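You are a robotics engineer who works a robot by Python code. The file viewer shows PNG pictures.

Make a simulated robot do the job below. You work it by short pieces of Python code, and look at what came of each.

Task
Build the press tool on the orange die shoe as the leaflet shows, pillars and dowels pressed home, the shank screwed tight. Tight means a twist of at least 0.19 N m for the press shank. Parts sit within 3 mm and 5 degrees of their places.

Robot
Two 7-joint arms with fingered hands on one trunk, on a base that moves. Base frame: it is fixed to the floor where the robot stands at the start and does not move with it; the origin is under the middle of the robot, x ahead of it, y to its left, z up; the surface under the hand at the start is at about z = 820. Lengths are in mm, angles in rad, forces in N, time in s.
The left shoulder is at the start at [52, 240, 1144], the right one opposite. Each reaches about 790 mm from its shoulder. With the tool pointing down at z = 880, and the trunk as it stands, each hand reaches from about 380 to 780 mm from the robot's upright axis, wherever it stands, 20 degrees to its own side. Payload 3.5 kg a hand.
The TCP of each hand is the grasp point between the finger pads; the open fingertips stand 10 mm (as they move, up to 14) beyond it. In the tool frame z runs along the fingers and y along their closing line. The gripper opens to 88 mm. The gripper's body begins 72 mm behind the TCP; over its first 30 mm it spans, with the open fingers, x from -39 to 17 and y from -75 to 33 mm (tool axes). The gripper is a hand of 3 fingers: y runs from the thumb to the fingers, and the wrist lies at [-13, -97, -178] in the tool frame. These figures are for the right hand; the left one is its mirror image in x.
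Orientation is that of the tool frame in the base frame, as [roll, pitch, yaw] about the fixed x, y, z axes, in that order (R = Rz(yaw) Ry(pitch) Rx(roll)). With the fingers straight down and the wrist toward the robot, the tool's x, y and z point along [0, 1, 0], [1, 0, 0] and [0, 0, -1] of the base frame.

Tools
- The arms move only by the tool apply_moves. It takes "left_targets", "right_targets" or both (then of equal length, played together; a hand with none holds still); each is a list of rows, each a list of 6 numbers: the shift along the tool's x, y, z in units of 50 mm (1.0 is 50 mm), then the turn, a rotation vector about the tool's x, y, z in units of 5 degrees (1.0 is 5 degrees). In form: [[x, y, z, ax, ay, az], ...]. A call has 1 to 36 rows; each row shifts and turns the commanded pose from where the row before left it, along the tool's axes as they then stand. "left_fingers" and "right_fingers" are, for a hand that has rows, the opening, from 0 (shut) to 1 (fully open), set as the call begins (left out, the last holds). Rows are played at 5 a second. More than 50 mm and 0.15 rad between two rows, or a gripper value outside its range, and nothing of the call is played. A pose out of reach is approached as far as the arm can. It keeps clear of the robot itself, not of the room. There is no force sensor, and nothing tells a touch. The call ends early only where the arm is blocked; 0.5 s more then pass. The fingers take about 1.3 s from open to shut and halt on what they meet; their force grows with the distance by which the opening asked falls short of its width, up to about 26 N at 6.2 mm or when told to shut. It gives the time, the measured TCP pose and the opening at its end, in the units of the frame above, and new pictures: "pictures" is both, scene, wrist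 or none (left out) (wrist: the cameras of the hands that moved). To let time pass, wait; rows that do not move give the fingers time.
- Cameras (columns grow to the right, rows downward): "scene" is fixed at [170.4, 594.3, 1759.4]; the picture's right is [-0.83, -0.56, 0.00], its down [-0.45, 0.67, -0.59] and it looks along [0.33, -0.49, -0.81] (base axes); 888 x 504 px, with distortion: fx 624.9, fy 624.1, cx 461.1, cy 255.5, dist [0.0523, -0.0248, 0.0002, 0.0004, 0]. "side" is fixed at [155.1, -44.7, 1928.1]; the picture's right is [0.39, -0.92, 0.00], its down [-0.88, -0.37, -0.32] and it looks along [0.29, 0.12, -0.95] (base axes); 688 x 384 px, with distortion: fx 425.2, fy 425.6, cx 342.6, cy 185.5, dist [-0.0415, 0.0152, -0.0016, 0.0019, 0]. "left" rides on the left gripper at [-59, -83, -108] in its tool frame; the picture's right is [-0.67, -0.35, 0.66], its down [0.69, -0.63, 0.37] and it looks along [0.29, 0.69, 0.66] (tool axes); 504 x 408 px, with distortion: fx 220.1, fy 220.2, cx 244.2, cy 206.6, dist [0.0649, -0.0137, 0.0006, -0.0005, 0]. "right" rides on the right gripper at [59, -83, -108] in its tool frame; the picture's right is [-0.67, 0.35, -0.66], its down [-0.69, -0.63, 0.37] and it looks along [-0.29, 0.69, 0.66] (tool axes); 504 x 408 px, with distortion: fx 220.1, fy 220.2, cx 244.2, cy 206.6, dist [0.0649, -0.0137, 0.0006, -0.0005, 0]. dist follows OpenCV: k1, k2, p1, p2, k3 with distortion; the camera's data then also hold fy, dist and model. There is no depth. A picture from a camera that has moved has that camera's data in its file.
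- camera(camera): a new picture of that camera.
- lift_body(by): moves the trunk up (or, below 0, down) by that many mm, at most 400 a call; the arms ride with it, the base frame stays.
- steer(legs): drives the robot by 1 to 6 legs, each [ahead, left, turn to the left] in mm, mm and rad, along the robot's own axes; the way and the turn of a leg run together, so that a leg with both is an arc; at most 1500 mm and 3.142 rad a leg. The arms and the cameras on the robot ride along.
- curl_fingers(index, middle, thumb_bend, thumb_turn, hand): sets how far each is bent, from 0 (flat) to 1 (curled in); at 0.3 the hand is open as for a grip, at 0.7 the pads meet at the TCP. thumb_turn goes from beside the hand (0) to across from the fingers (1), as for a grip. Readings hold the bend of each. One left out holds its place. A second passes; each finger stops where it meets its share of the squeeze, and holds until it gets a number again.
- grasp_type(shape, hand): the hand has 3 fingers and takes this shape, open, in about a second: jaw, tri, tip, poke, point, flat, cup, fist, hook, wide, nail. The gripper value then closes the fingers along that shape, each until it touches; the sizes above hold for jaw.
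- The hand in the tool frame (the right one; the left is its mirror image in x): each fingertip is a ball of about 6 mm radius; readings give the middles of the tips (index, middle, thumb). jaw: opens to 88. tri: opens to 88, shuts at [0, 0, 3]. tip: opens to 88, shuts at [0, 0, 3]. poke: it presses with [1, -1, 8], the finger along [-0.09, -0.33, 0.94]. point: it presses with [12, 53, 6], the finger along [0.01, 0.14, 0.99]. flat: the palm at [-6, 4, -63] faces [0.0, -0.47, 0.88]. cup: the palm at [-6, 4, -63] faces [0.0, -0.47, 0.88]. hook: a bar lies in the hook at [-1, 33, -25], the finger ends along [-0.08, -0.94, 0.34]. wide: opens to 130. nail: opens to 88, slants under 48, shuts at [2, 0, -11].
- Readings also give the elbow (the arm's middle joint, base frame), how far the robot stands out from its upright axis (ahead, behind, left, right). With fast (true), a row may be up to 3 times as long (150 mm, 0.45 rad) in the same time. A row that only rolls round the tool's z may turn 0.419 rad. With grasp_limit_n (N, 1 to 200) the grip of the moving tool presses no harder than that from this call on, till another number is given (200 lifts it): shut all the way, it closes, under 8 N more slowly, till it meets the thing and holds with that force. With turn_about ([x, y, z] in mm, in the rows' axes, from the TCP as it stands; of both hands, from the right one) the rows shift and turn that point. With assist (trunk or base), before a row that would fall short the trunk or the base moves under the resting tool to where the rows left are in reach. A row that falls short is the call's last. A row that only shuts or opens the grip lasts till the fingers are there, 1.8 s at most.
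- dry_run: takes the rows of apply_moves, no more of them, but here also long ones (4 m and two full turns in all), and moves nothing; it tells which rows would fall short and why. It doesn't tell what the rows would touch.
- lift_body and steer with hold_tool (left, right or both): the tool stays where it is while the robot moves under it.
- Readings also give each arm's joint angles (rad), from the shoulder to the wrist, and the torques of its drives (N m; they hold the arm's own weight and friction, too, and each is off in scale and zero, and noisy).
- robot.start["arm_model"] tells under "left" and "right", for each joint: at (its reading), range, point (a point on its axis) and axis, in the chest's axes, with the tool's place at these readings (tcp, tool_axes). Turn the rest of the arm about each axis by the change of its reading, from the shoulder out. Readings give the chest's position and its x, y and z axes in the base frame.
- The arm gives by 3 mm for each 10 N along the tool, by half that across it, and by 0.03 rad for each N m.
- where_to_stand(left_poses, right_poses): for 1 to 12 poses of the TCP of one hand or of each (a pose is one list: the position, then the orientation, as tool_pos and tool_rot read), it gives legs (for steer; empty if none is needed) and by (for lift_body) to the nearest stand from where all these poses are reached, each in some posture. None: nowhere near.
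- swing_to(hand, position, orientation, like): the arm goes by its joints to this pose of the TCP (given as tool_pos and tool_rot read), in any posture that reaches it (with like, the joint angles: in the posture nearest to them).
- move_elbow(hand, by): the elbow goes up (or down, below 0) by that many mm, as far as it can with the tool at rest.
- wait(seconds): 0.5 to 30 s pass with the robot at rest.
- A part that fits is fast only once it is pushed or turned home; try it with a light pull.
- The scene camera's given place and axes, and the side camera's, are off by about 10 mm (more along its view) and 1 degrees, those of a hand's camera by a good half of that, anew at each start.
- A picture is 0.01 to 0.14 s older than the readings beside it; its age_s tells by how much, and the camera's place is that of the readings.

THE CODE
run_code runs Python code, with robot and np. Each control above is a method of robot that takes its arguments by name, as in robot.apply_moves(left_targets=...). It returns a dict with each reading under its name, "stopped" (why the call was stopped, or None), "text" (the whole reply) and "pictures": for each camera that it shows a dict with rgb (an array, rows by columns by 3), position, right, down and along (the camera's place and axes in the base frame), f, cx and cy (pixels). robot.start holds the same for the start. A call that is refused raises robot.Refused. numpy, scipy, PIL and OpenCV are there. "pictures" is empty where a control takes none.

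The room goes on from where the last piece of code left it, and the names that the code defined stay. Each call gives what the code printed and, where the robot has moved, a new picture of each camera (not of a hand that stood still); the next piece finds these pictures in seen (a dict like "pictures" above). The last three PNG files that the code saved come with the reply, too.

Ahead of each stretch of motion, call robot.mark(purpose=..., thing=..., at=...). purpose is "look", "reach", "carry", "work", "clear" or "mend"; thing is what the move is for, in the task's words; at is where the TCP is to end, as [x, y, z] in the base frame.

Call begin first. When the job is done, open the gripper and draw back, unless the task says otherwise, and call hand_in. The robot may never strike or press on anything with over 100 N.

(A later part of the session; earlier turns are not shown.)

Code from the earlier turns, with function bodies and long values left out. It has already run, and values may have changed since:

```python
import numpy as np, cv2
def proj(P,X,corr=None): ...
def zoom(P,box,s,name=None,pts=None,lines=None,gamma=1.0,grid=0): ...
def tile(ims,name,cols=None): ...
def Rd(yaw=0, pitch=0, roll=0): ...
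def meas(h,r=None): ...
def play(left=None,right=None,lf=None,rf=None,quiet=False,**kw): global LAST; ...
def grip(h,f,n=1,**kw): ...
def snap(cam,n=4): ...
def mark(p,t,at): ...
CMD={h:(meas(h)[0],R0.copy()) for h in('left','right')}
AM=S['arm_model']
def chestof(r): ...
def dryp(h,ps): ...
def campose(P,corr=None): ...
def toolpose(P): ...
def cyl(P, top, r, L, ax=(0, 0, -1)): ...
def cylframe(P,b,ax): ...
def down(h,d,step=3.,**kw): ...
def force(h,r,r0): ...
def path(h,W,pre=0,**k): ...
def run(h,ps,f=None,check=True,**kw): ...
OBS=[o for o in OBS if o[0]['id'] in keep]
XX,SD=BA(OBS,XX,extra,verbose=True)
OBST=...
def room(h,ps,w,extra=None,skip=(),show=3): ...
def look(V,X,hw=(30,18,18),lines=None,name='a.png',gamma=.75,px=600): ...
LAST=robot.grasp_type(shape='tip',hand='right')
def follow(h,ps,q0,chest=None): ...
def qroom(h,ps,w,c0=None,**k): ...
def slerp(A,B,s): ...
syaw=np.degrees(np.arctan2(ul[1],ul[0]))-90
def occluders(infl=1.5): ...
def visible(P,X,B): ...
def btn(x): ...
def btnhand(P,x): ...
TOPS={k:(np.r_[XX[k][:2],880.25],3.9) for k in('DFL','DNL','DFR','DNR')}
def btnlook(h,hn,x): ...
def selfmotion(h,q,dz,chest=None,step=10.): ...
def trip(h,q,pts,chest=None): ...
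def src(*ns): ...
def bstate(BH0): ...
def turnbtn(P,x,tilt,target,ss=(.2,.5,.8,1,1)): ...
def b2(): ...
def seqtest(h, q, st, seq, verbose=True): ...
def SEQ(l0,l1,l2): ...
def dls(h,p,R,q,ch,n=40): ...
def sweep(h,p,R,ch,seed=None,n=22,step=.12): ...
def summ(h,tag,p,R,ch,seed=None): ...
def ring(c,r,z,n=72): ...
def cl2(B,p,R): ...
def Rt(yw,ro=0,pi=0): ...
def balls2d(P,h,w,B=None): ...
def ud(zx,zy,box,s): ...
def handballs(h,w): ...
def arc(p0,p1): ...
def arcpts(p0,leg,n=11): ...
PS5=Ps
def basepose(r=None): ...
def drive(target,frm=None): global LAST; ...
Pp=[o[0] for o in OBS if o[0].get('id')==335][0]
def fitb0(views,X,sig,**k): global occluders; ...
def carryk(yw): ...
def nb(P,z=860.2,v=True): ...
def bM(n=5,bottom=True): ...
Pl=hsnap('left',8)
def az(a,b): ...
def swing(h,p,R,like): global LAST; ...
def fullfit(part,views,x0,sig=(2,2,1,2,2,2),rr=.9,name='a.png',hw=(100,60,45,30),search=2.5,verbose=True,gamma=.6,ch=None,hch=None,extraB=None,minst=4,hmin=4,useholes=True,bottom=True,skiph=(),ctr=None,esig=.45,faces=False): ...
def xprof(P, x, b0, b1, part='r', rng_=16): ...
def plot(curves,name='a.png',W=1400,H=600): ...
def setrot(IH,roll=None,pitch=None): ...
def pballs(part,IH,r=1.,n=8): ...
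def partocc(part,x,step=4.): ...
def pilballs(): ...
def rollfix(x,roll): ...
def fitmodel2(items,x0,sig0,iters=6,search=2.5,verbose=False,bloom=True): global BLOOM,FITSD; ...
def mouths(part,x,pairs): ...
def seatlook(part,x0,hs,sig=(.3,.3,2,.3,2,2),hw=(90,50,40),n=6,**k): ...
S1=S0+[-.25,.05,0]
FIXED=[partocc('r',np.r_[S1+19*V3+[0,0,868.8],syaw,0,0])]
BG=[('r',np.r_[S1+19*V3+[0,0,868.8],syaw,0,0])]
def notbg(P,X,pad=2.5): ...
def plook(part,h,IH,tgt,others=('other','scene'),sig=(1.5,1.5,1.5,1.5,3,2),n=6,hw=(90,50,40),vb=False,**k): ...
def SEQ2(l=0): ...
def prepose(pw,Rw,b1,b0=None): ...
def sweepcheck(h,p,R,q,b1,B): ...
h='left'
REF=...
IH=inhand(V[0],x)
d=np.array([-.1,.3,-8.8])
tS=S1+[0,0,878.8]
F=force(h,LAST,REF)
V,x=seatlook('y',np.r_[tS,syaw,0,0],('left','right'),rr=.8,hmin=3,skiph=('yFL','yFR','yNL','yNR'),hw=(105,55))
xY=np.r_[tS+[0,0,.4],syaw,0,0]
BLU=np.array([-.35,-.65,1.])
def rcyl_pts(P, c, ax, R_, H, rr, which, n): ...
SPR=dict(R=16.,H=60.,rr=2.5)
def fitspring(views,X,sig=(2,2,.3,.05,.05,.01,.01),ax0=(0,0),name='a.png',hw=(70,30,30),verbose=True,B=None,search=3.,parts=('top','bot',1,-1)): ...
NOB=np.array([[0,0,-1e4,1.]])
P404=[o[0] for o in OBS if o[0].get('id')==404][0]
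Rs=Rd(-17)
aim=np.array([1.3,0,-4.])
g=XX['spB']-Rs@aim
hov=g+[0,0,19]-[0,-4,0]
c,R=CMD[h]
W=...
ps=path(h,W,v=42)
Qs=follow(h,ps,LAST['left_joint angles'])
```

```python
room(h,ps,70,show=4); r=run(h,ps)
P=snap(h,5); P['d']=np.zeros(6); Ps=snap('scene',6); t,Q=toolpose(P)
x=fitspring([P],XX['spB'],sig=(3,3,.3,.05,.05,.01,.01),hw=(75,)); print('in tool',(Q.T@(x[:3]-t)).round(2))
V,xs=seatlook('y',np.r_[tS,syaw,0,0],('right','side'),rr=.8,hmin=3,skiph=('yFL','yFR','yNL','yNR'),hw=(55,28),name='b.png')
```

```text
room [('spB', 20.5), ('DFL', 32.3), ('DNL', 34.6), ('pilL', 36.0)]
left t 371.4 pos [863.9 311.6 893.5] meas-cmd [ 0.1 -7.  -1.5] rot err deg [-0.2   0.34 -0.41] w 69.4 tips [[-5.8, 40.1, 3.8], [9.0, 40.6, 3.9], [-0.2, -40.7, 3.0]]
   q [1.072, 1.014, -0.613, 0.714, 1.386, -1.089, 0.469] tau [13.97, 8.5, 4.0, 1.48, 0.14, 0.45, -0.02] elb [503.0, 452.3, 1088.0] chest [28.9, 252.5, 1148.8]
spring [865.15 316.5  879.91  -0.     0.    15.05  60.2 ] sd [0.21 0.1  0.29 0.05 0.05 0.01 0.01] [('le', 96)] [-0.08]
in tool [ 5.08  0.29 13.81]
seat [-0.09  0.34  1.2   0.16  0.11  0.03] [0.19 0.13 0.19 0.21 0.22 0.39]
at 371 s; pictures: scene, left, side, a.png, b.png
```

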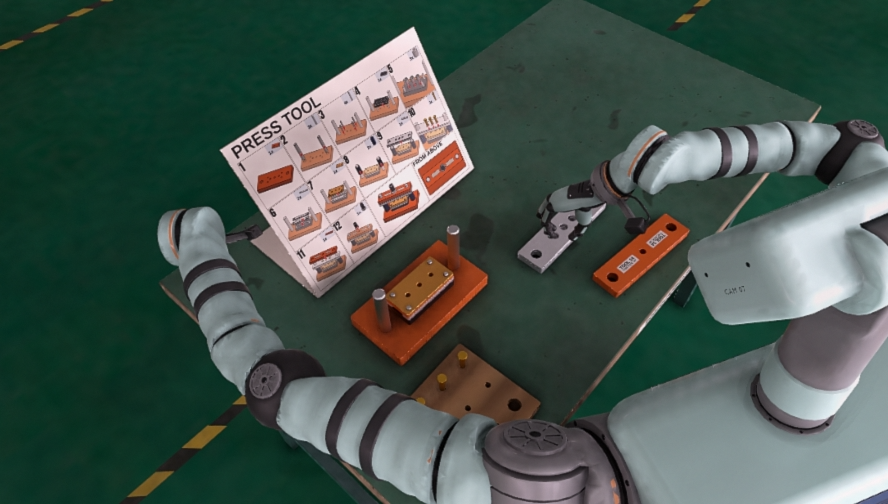

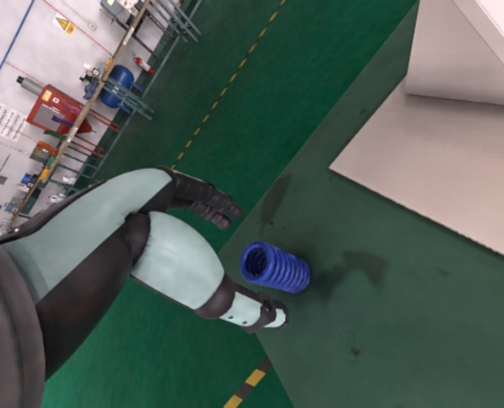

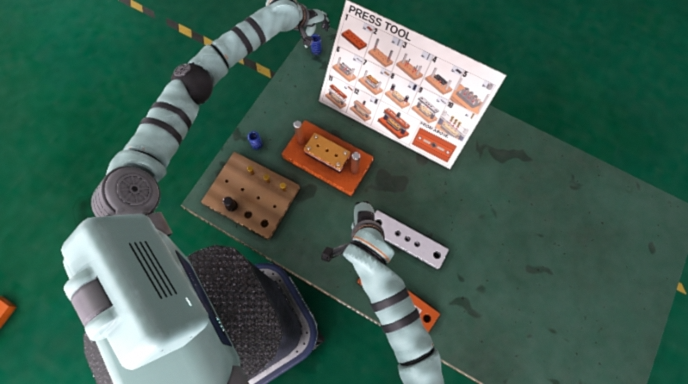

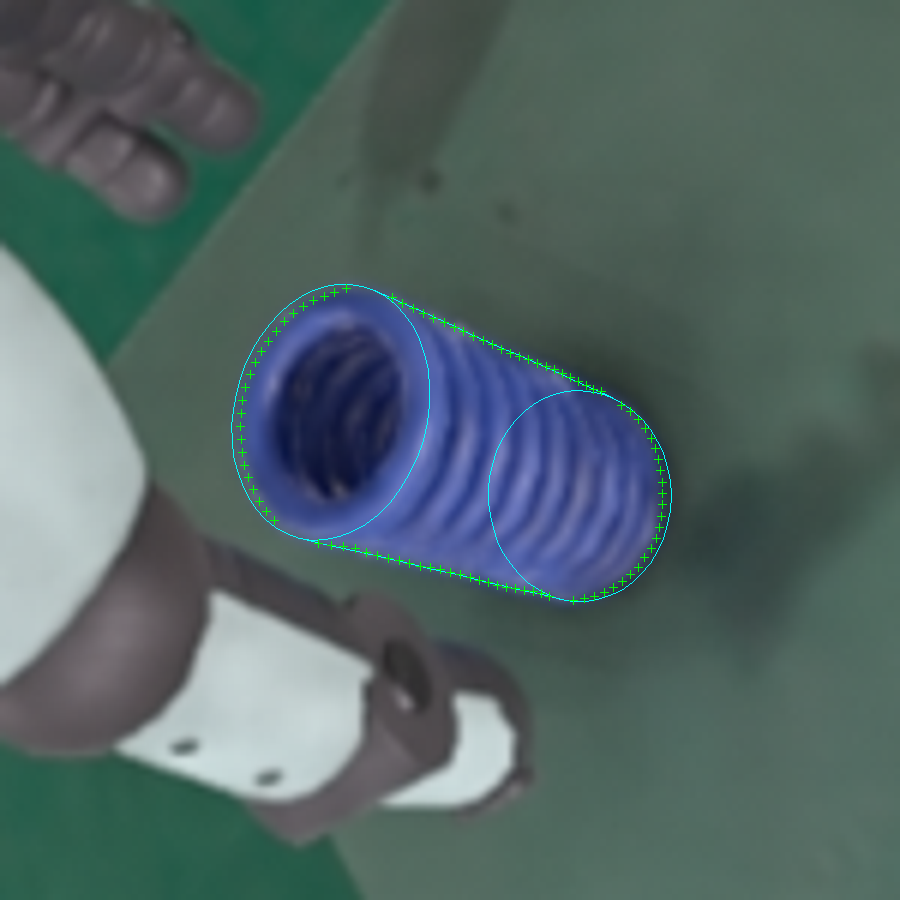

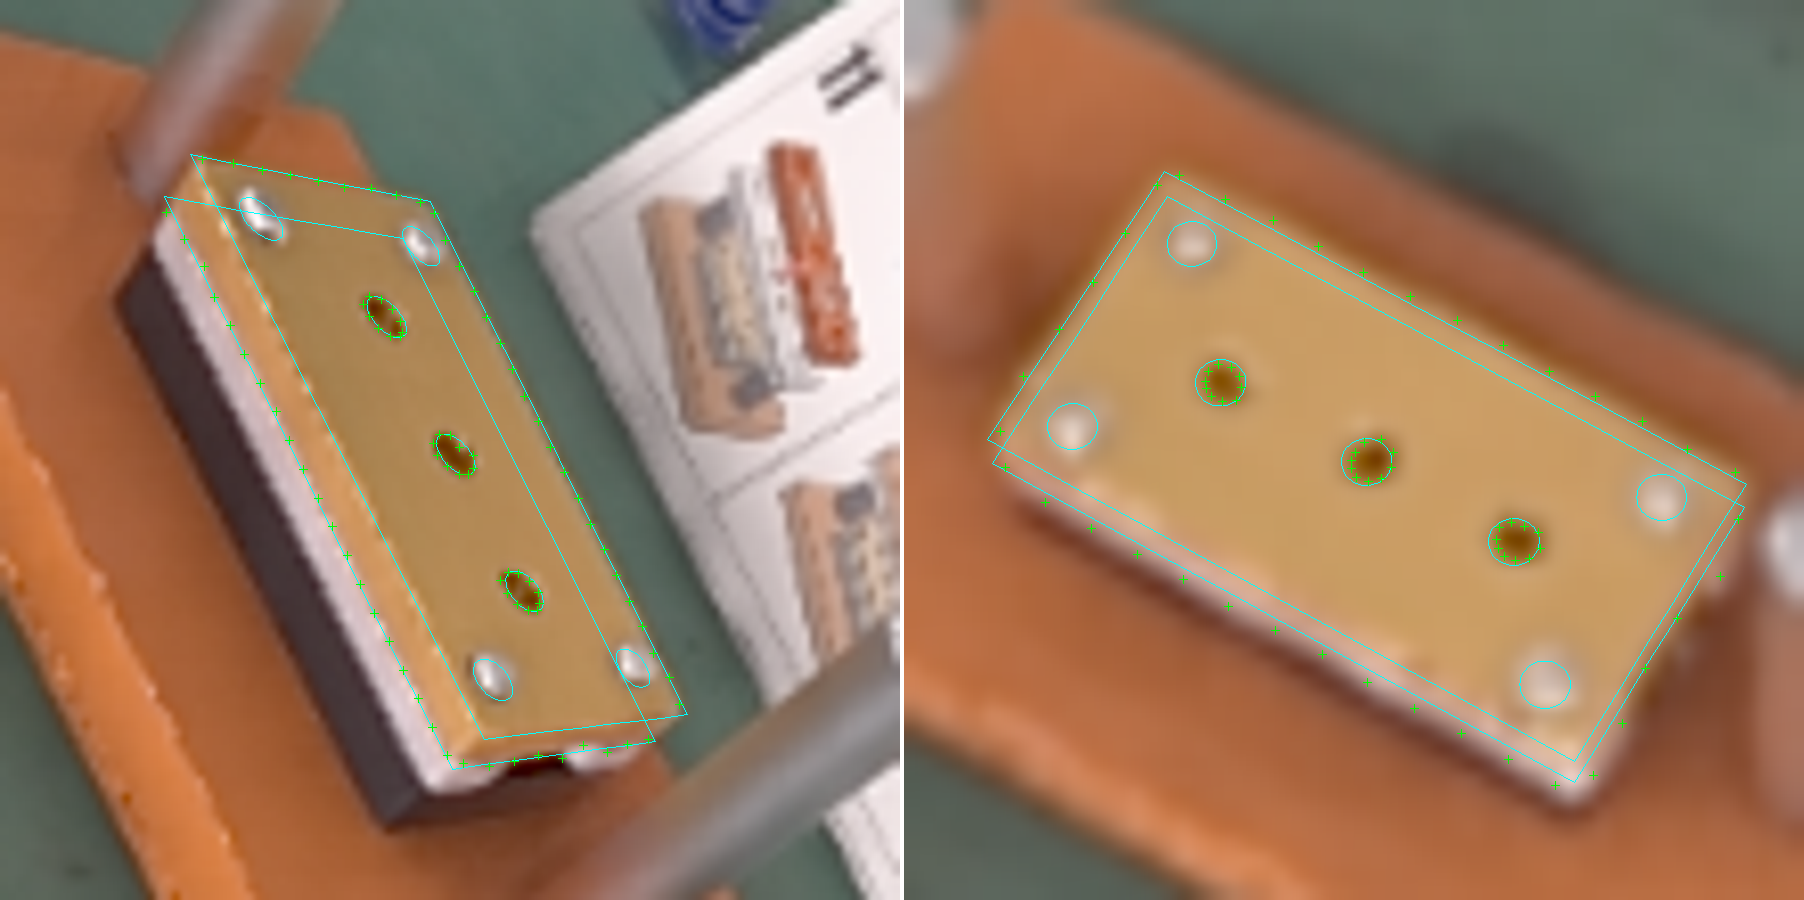

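```python
import inspect
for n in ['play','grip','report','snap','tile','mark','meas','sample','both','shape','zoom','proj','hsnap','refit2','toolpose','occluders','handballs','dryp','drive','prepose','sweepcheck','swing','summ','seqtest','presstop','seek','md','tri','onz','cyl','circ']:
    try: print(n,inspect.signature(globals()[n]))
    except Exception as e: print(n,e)
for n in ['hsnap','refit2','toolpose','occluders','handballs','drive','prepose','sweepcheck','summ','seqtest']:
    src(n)
from PIL import Image
S=snap('scene',1); D=snap('side',1); L=snap('left',1)
Image.fromarray(np.clip(S['f32'],0,255).astype('uint8')).resize((1776,1008),Image.BICUBIC).save('a.png')
Image.fromarray(np.clip(L['f32'],0,255).astype('uint8')).resize((1008,816),Image.BICUBIC).save('b.png')
```

```text
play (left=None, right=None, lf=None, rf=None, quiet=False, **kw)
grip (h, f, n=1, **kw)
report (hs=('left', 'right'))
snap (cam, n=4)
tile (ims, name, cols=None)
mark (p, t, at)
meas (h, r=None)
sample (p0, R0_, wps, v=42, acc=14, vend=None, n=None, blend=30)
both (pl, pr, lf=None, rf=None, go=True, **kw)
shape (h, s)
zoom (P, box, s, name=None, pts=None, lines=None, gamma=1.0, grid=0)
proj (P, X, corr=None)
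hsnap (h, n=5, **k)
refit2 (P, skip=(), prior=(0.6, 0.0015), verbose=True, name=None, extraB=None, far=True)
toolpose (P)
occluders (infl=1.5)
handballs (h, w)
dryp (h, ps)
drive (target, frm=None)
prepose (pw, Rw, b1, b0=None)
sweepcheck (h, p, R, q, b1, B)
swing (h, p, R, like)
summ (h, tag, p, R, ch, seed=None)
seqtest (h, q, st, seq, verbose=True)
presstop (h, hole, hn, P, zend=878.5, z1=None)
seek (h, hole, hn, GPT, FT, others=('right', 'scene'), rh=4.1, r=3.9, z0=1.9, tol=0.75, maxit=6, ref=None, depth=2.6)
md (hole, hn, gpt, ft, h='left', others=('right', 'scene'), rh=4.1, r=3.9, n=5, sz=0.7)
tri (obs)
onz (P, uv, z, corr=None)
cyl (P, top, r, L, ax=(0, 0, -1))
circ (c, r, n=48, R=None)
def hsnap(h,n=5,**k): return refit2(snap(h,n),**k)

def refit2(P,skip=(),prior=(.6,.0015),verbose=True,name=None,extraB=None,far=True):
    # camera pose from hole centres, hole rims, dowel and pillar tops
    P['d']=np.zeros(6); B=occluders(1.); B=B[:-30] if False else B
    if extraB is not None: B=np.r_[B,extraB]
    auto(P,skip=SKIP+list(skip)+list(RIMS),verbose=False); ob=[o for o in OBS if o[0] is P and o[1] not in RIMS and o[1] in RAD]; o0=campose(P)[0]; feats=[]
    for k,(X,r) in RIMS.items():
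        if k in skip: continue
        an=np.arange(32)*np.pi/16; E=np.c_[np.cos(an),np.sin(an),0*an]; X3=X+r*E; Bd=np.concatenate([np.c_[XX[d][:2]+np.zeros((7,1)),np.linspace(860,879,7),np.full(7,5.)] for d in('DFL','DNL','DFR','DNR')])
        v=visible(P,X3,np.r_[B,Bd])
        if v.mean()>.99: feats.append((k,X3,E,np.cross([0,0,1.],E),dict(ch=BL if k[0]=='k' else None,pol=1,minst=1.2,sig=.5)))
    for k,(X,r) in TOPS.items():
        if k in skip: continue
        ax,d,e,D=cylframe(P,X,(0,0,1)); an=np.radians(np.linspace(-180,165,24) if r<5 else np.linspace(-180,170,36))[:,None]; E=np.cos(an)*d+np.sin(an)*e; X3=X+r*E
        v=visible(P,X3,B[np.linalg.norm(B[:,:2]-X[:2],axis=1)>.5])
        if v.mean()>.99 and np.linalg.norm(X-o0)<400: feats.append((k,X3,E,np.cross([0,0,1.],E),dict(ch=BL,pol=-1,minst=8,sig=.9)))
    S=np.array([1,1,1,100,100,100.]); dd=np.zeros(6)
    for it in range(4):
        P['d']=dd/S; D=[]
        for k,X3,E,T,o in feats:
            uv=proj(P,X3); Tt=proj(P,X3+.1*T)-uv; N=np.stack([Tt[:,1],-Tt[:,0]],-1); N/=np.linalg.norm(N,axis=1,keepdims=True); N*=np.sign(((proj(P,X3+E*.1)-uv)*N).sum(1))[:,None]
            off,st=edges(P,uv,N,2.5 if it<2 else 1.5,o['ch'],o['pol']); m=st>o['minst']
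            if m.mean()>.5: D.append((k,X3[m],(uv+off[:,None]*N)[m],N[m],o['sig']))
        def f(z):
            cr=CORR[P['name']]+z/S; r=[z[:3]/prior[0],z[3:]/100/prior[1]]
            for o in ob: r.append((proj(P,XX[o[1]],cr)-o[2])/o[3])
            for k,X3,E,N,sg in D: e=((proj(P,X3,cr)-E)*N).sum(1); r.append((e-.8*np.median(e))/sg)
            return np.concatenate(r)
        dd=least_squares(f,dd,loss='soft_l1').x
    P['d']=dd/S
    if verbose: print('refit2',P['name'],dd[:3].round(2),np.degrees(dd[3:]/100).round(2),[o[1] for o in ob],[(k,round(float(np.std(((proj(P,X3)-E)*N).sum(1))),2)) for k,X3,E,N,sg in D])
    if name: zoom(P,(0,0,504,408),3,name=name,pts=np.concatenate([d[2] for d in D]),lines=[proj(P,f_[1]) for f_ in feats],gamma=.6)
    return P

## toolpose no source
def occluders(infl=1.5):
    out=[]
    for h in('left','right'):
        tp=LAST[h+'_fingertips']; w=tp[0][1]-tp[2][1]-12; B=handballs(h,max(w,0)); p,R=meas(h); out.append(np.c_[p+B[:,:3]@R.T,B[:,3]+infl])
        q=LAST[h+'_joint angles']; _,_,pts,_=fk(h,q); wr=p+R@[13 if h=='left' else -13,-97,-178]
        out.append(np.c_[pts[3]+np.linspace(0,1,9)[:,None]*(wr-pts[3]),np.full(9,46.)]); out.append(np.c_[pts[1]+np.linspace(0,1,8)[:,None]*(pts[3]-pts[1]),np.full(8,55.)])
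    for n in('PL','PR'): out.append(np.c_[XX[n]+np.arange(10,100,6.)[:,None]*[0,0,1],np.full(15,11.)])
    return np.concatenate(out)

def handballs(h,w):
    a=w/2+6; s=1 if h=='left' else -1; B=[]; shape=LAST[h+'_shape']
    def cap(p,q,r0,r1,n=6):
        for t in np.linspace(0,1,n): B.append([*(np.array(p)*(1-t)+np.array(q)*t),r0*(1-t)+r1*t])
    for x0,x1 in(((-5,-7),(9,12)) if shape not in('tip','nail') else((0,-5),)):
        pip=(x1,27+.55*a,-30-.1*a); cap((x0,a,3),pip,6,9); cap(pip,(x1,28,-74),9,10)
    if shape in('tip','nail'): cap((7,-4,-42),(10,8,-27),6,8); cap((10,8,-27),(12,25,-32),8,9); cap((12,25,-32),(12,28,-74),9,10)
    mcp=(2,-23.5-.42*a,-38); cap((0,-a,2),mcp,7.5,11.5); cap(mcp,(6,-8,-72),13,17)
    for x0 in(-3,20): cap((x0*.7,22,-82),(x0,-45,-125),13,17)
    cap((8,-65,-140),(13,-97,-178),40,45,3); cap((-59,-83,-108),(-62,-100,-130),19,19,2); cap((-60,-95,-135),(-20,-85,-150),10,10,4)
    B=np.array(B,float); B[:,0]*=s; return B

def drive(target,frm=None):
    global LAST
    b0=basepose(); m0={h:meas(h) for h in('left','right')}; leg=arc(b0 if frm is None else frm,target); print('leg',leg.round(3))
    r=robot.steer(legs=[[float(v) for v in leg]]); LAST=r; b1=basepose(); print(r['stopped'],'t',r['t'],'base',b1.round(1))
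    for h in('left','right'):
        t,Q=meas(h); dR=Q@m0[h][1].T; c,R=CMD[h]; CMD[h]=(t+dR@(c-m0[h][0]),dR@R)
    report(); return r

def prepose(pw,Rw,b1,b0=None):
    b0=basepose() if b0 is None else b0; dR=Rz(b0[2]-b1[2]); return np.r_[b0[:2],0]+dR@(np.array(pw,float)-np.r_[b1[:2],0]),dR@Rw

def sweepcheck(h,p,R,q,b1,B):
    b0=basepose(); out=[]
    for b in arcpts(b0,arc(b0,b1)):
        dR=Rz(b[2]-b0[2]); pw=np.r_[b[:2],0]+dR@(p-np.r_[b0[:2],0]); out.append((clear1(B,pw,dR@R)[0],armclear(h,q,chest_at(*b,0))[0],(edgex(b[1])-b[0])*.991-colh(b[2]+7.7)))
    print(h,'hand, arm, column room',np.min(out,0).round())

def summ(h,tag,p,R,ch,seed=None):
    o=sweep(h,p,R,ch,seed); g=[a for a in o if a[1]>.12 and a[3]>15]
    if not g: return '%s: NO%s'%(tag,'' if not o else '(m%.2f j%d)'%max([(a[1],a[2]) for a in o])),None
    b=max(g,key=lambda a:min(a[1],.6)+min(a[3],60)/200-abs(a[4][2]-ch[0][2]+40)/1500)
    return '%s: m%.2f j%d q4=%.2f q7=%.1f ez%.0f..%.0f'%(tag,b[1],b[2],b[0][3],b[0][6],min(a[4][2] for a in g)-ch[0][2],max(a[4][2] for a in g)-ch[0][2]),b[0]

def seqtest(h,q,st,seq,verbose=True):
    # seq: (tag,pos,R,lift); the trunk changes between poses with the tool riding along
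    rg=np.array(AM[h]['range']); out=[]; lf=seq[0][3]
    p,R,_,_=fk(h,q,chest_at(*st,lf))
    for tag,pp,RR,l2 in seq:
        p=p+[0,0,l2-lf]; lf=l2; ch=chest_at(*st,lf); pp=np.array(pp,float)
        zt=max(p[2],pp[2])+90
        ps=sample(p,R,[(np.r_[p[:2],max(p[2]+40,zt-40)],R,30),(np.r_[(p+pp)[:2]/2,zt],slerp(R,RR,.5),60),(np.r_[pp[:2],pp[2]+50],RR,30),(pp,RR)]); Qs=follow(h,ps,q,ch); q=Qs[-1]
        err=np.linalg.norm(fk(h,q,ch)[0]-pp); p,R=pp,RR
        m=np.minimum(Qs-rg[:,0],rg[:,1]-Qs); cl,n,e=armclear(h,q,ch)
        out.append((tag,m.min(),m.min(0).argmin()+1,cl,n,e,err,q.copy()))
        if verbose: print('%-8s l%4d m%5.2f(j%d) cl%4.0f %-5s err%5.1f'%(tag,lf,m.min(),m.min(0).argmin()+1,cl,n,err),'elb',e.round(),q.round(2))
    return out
at 371 s; pictures: a.png, b.png
```

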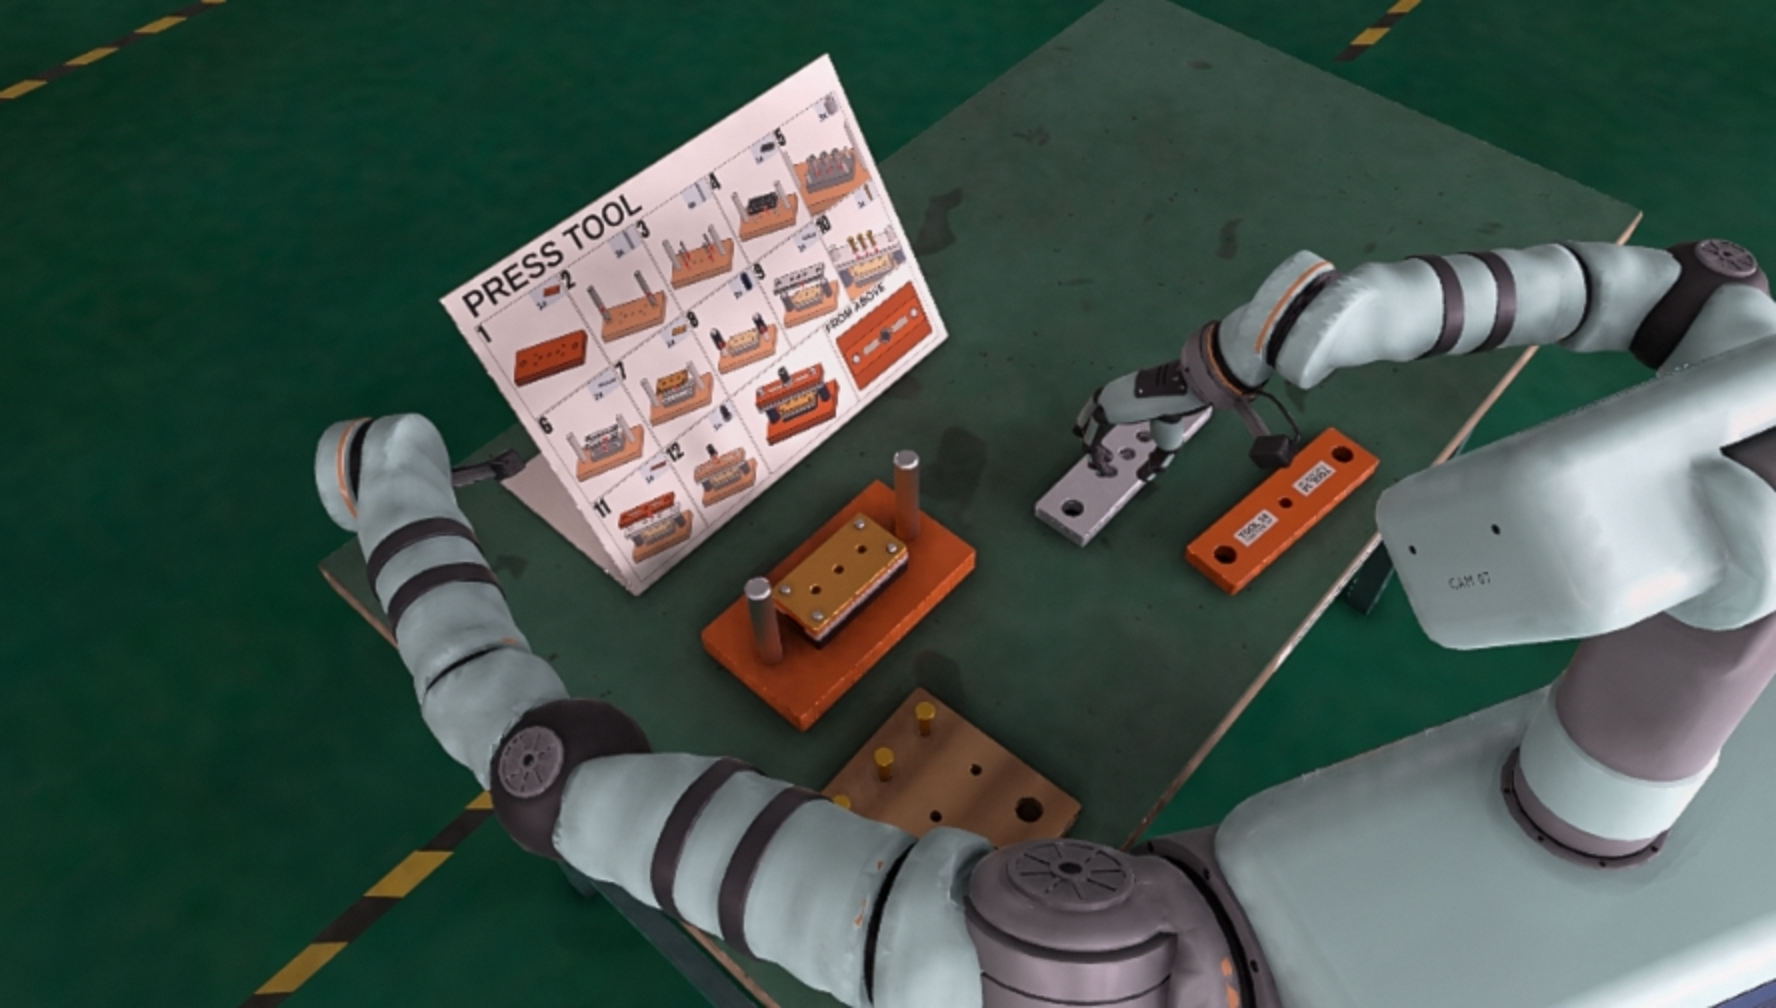

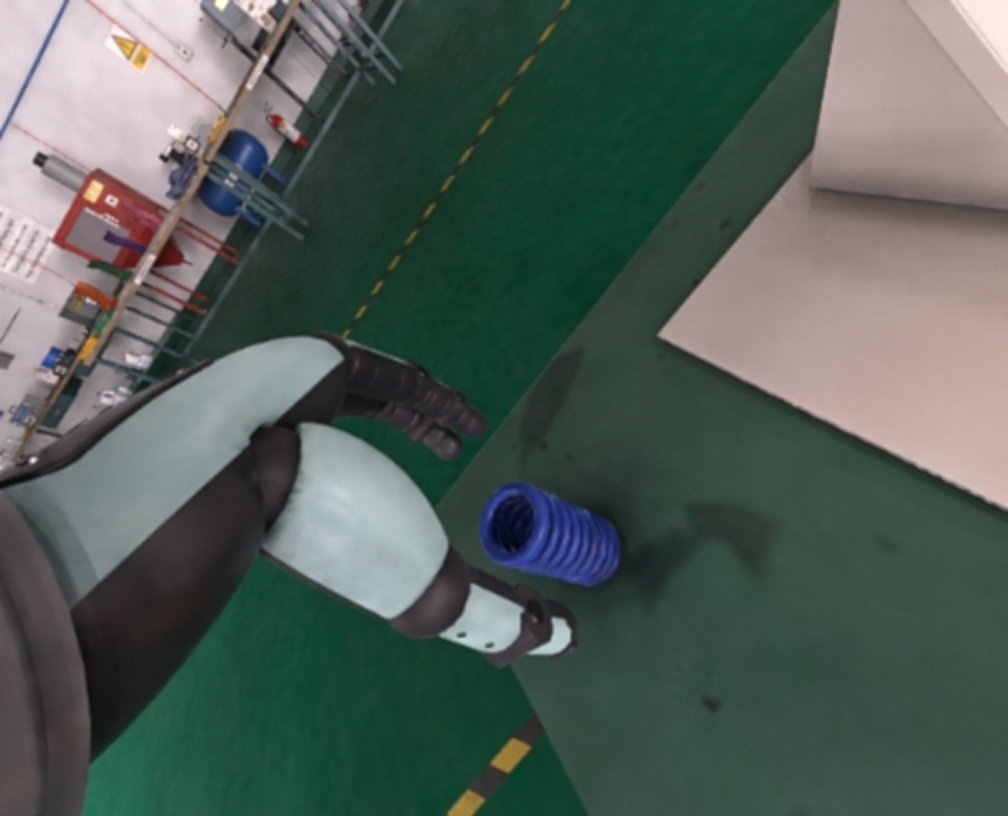

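```python
xs=x.copy(); XS=xs[:3].copy()
dt=Q@(np.array([5.08,.29,13.81])-aim); c,R=CMD['left']
mark('reach','spring',XS+[0,0,-4])
ps=[(c+np.r_[dt[:2],dt[2]*.3],R),(c+np.r_[dt[:2],dt[2]*.7],R),(c+dt,R),(c+dt,R)]
room('left',ps,46,skip=('spB',))
r=play(left=ps,lf=.52)
P=snap('left',4); x=fitspring([P],XS,sig=(2,2,.3,.05,.05,.01,.01),hw=(70,)); print(btnhand(P,x[:5]), LAST['left_fingertips'])
```

```text
room [('leaflet', 49.3), ('pilL', 177.3), ('DFL', 216.4)]
left t 372.6 pos [864.9 315.9 875.8] meas-cmd [-0.2 -6.1 -1.4] rot err deg [-0.32  0.32 -0.41] w 42.9 tips [[-5.5, 27.0, 3.4], [9.1, 29.8, 3.0], [-0.2, -26.5, 3.0]]
   q [1.058, 0.99, -0.609, 0.665, 1.379, -1.042, 0.421] tau [13.76, 8.68, 3.75, 1.79, 0.09, 0.37, 0.04] elb [503.4, 451.0, 1081.4] chest [28.9, 252.4, 1148.8]
spring [865.5  316.3  879.73  -0.01   0.    15.05  60.2 ] sd [0.23 0.11 0.28 0.05 0.05 0.01 0.01] [('le', 70)] [-0.14]
(array([ 0.52115807,  0.57058335, -3.98842541]), array([-0.00621032, -0.00296825, -0.99997631])) [[-5.5, 27.0, 3.4], [9.1, 29.8, 3.0], [-0.2, -26.5, 3.0]]
at 373 s; pictures: scene, left, side, a.png
```

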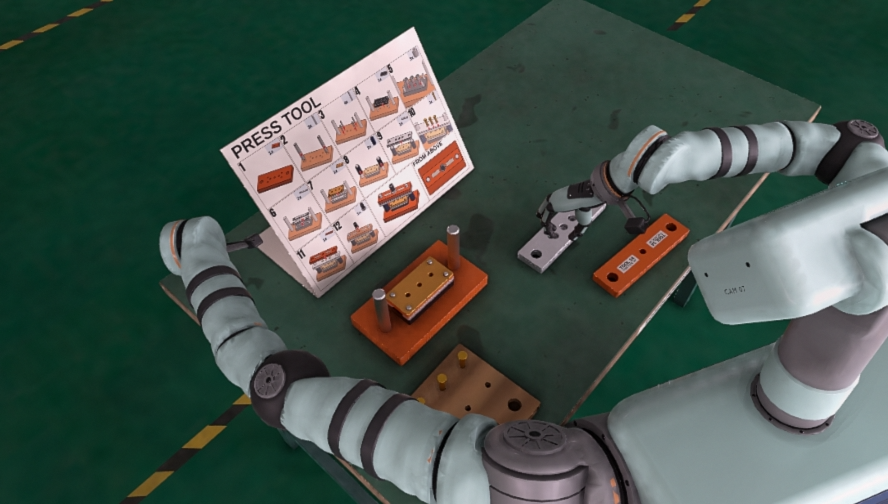

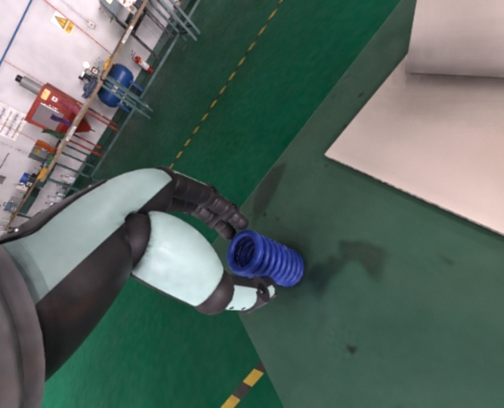

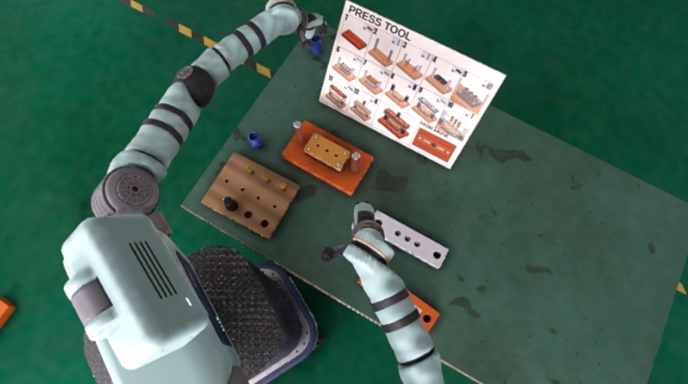

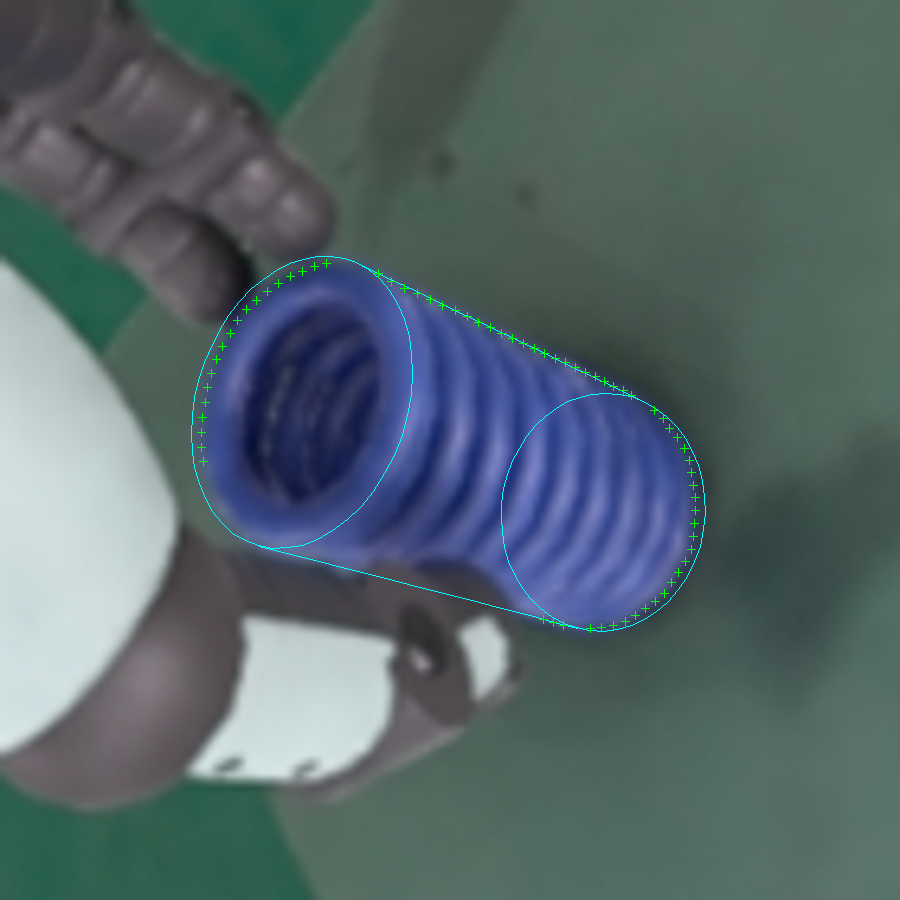

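```python
r=grip('left',0,1,grasp_limit_n=10)
mark('carry','spring',[540,63,1005])
c,R=CMD['left']; r=play(left=[(c+[0,0,z],R) for z in(5,12,20)])
P=snap('left',4); t,Q=toolpose(P); x=fitspring([P],t+Q@[.8,.5,-4],sig=(2,2,1.5,6,6,.01,.01),hw=(70,)); BH=btnhand(P,x[:5]); print(BH, LAST['left_fingertips'])
```

```text
left t 373.9 pos [863.2 315.5 875.3] meas-cmd [-1.9 -6.5 -1.9] rot err deg [-0.23  0.23 -0.46] w 28.5 tips [[-5.0, 18.9, 3.3], [9.5, 18.5, 3.7], [-0.8, -18.7, 1.6]]
   q [1.058, 0.988, -0.609, 0.663, 1.379, -1.04, 0.419] tau [13.83, 8.75, 3.9, 1.75, 0.03, 0.5, 0.05] elb [500.7, 448.5, 1077.7] chest [29.0, 252.4, 1148.8]
left t 375.0 pos [865.5 315.4 895.9] meas-cmd [ 0.4 -6.6 -1.3] rot err deg [-0.36  0.39 -0.41] w 24.9 tips [[-4.6, 18.1, 2.8], [8.7, 17.4, 3.0], [-0.1, -18.9, 2.2]]
   q [1.075, 1.012, -0.6, 0.696, 1.389, -1.091, 0.449] tau [13.97, 8.82, 4.01, 1.95, 0.06, 0.51, 0.04] elb [501.2, 451.7, 1086.0] chest [29.2, 252.3, 1148.8]
spring [865.7  316.27 898.9   -0.71  -1.85  15.05  60.2 ] sd [1.06 0.33 1.   1.1  0.37 0.01 0.01] [('le', 74)] [0.05]
(array([ 0.70801751, -0.31435654, -4.07254062]), array([-0.02802895, -0.00426334, -0.99959802])) [[-4.6, 18.1, 2.8], [8.7, 17.4, 3.0], [-0.1, -18.9, 2.2]]
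at 375 s; pictures: scene, left, side, a.png
```

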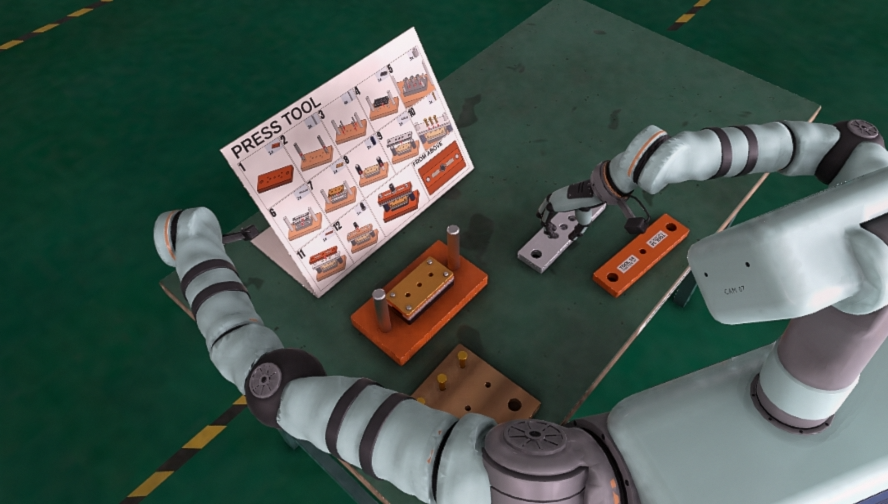

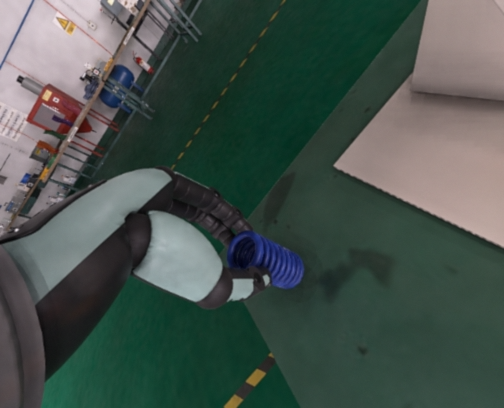

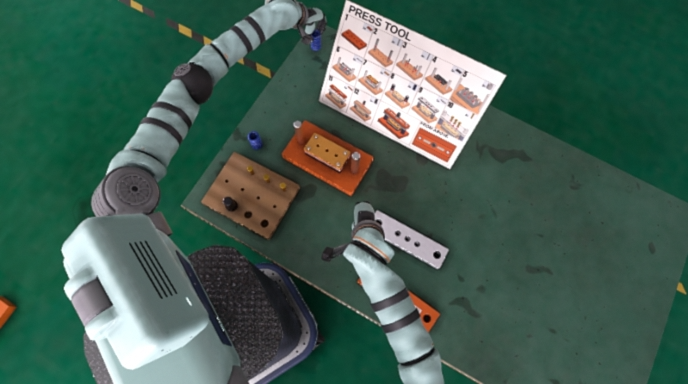

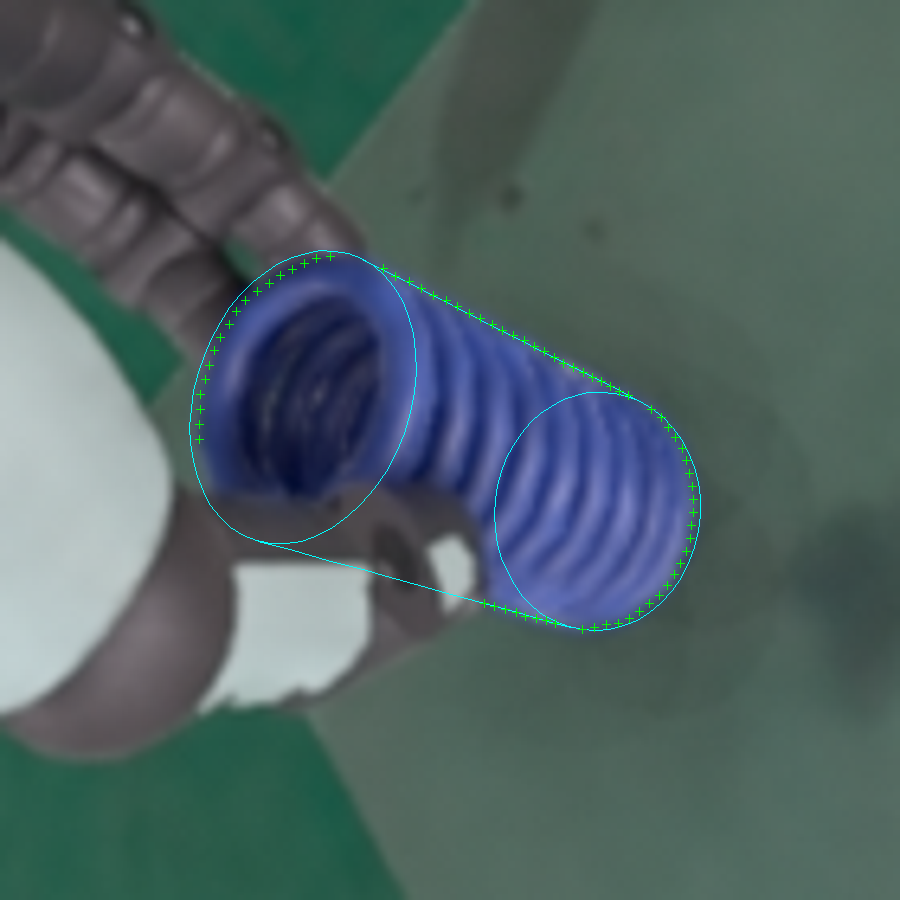

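```python
OBST.pop('spB',None)
SPB=np.array([[.7+1.7*k/56,-.3,k,15.] for k in(10,25,41)]+[[2+12*np.cos(a),12*np.sin(a),53,3.] for a in np.arange(8)*np.pi/4])
PRt=np.r_[XX['PR'][:2],948.5]; PLt=np.r_[XX['PL'][:2],948.5]; print(TOPS)
for yw in(-30,-40,-50):
    Rn=Rd(yw); tg=PRt+[0,5,56+11]; R=CMD['left'][1]
    ps=path('left',[((835,332,950),R,40),((720,325,1015),slerp(R,Rn,.3),60),((590,200,1040),slerp(R,Rn,.8),70),(tg+[2,8,14],Rn,15),(tg,Rn)],v=40)
    print(yw,len(ps),dryp('left',ps)[:200]); room('left',ps,26,extra=SPB)
    Qs=follow('left',ps,np.array(LAST['left_joint angles']),chestof(LAST)); rg=np.array(AM['left']['range']); print(Qs[-1].round(2),np.minimum(Qs-rg[:,0],rg[:,1]-Qs).min(0).round(2))
    Bl=handballs('left',26); Br=handballs('right',19); pr,Rr=meas('right'); A=tg-[0,0,95]+Bl[:,:3]@Rn.T; Bq=pr+Br[:,:3]@Rr.T
    print('hand-hand at bottom',(np.linalg.norm(A[:,None]-Bq[None],axis=2)-Bl[:,3][:,None]-Br[:,3][None]).min().round())
```

```text
{'PL': (array([563.56191325, 231.39516465, 948.        ]), 9.85), 'PR': (array([540.01857271,  63.09190892, 948.        ]), 9.85)}
-30 16 every row is in reach
room [('pilR', 11.0), ('pilL', 39.5), ('leaflet', 57.2)]
[ 1.32  0.95 -0.88  1.95  1.57 -1.99  1.9 ] [1.64 1.02 1.69 0.44 1.22 0.87 1.1 ]
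hand-hand at bottom 32.0
-40 16 every row is in reach
room [('pilR', 11.0), ('pilL', 39.6), ('leaflet', 57.2)]
[ 1.27  0.97 -0.82  1.95  1.54 -1.85  1.64] [1.69 1.01 1.74 0.45 1.21 1.01 1.36]
hand-hand at bottom 47.0
-50 16 every row is in reach
room [('pilR', 11.0), ('pilL', 39.9), ('leaflet', 57.2)]
[ 1.23  0.99 -0.78  1.94  1.54 -1.73  1.38] [1.73 1.01 1.79 0.47 1.18 1.13 1.62]
hand-hand at bottom 65.0
at 375 s; pictures: scene, side
```

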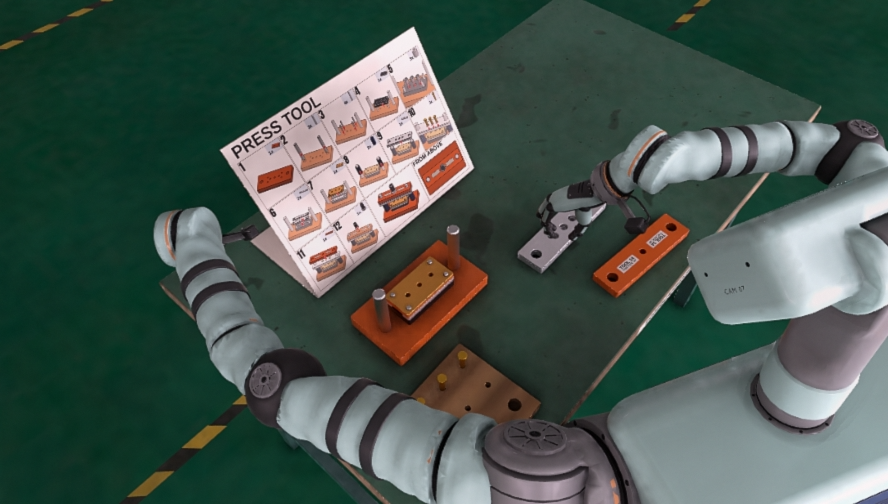

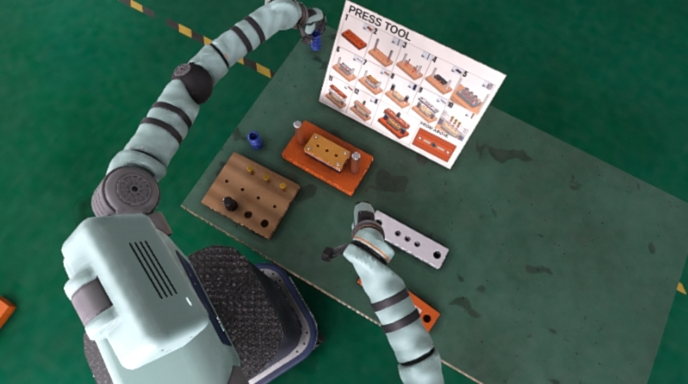

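```python
Rn=Rd(-45); a_=np.array([-.022,-.004,-1]); a_/=np.linalg.norm(a_)
from scipy.spatial.transform import Rotation as Rot
w_=np.cross(Rn@a_,[0,0,1.]); Rn=Rot.from_rotvec(w_).as_matrix()@Rn
bot=BH[0]-a_*60; tg=PRt+[0,0,11]-Rn@bot+[0,5,1]; R=CMD['left'][1]
ps=path('left',[((835,332,950),R,40),((720,325,1015),slerp(R,Rn,.3),60),((590,200,1040),slerp(R,Rn,.8),70),(tg+[2,8,14],Rn,15),(tg,Rn)],v=36)
room('left',ps,26,extra=SPB); r=run('left',ps)
P=snap('left',5); PRr=snap('right',5); S=snap('scene',4); D=snap('side',4)
t,Q=toolpose(P); X=t+Q@BH[0]
look([P,PRr,S],PRt+[0,0,10],hw=(70,50,40),lines=lambda V:cyl(V,PRt,9.85,100)+cyl(V,X,15,60,-Q@a_),px=600)
zoom(P,(0,0,504,408),2,name='b.png'); print(X)
```

```text
room [('pilR', 11.9), ('pilL', 39.6), ('leaflet', 57.3)]
left t 379.5 pos [ 539.4   64.8 1016.8] meas-cmd [-0.3 -2.5  0.4] rot err deg [ 0.07  0.31 -0.43] w 24.8 tips [[-4.6, 18.1, 2.8], [8.7, 17.4, 3.0], [-0.6, -19.6, 2.4]]
   q [1.271, 0.995, -0.817, 1.937, 1.557, -1.749, 1.499] tau [13.4, 4.37, 6.23, 0.15, -0.2, 0.11, 0.07] elb [512.2, 422.1, 1124.6] chest [28.4, 253.7, 1148.4]
[ 539.10401933   65.23873005 1020.66692768]
at 380 s; pictures: scene, left, side, a.png, b.png
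```

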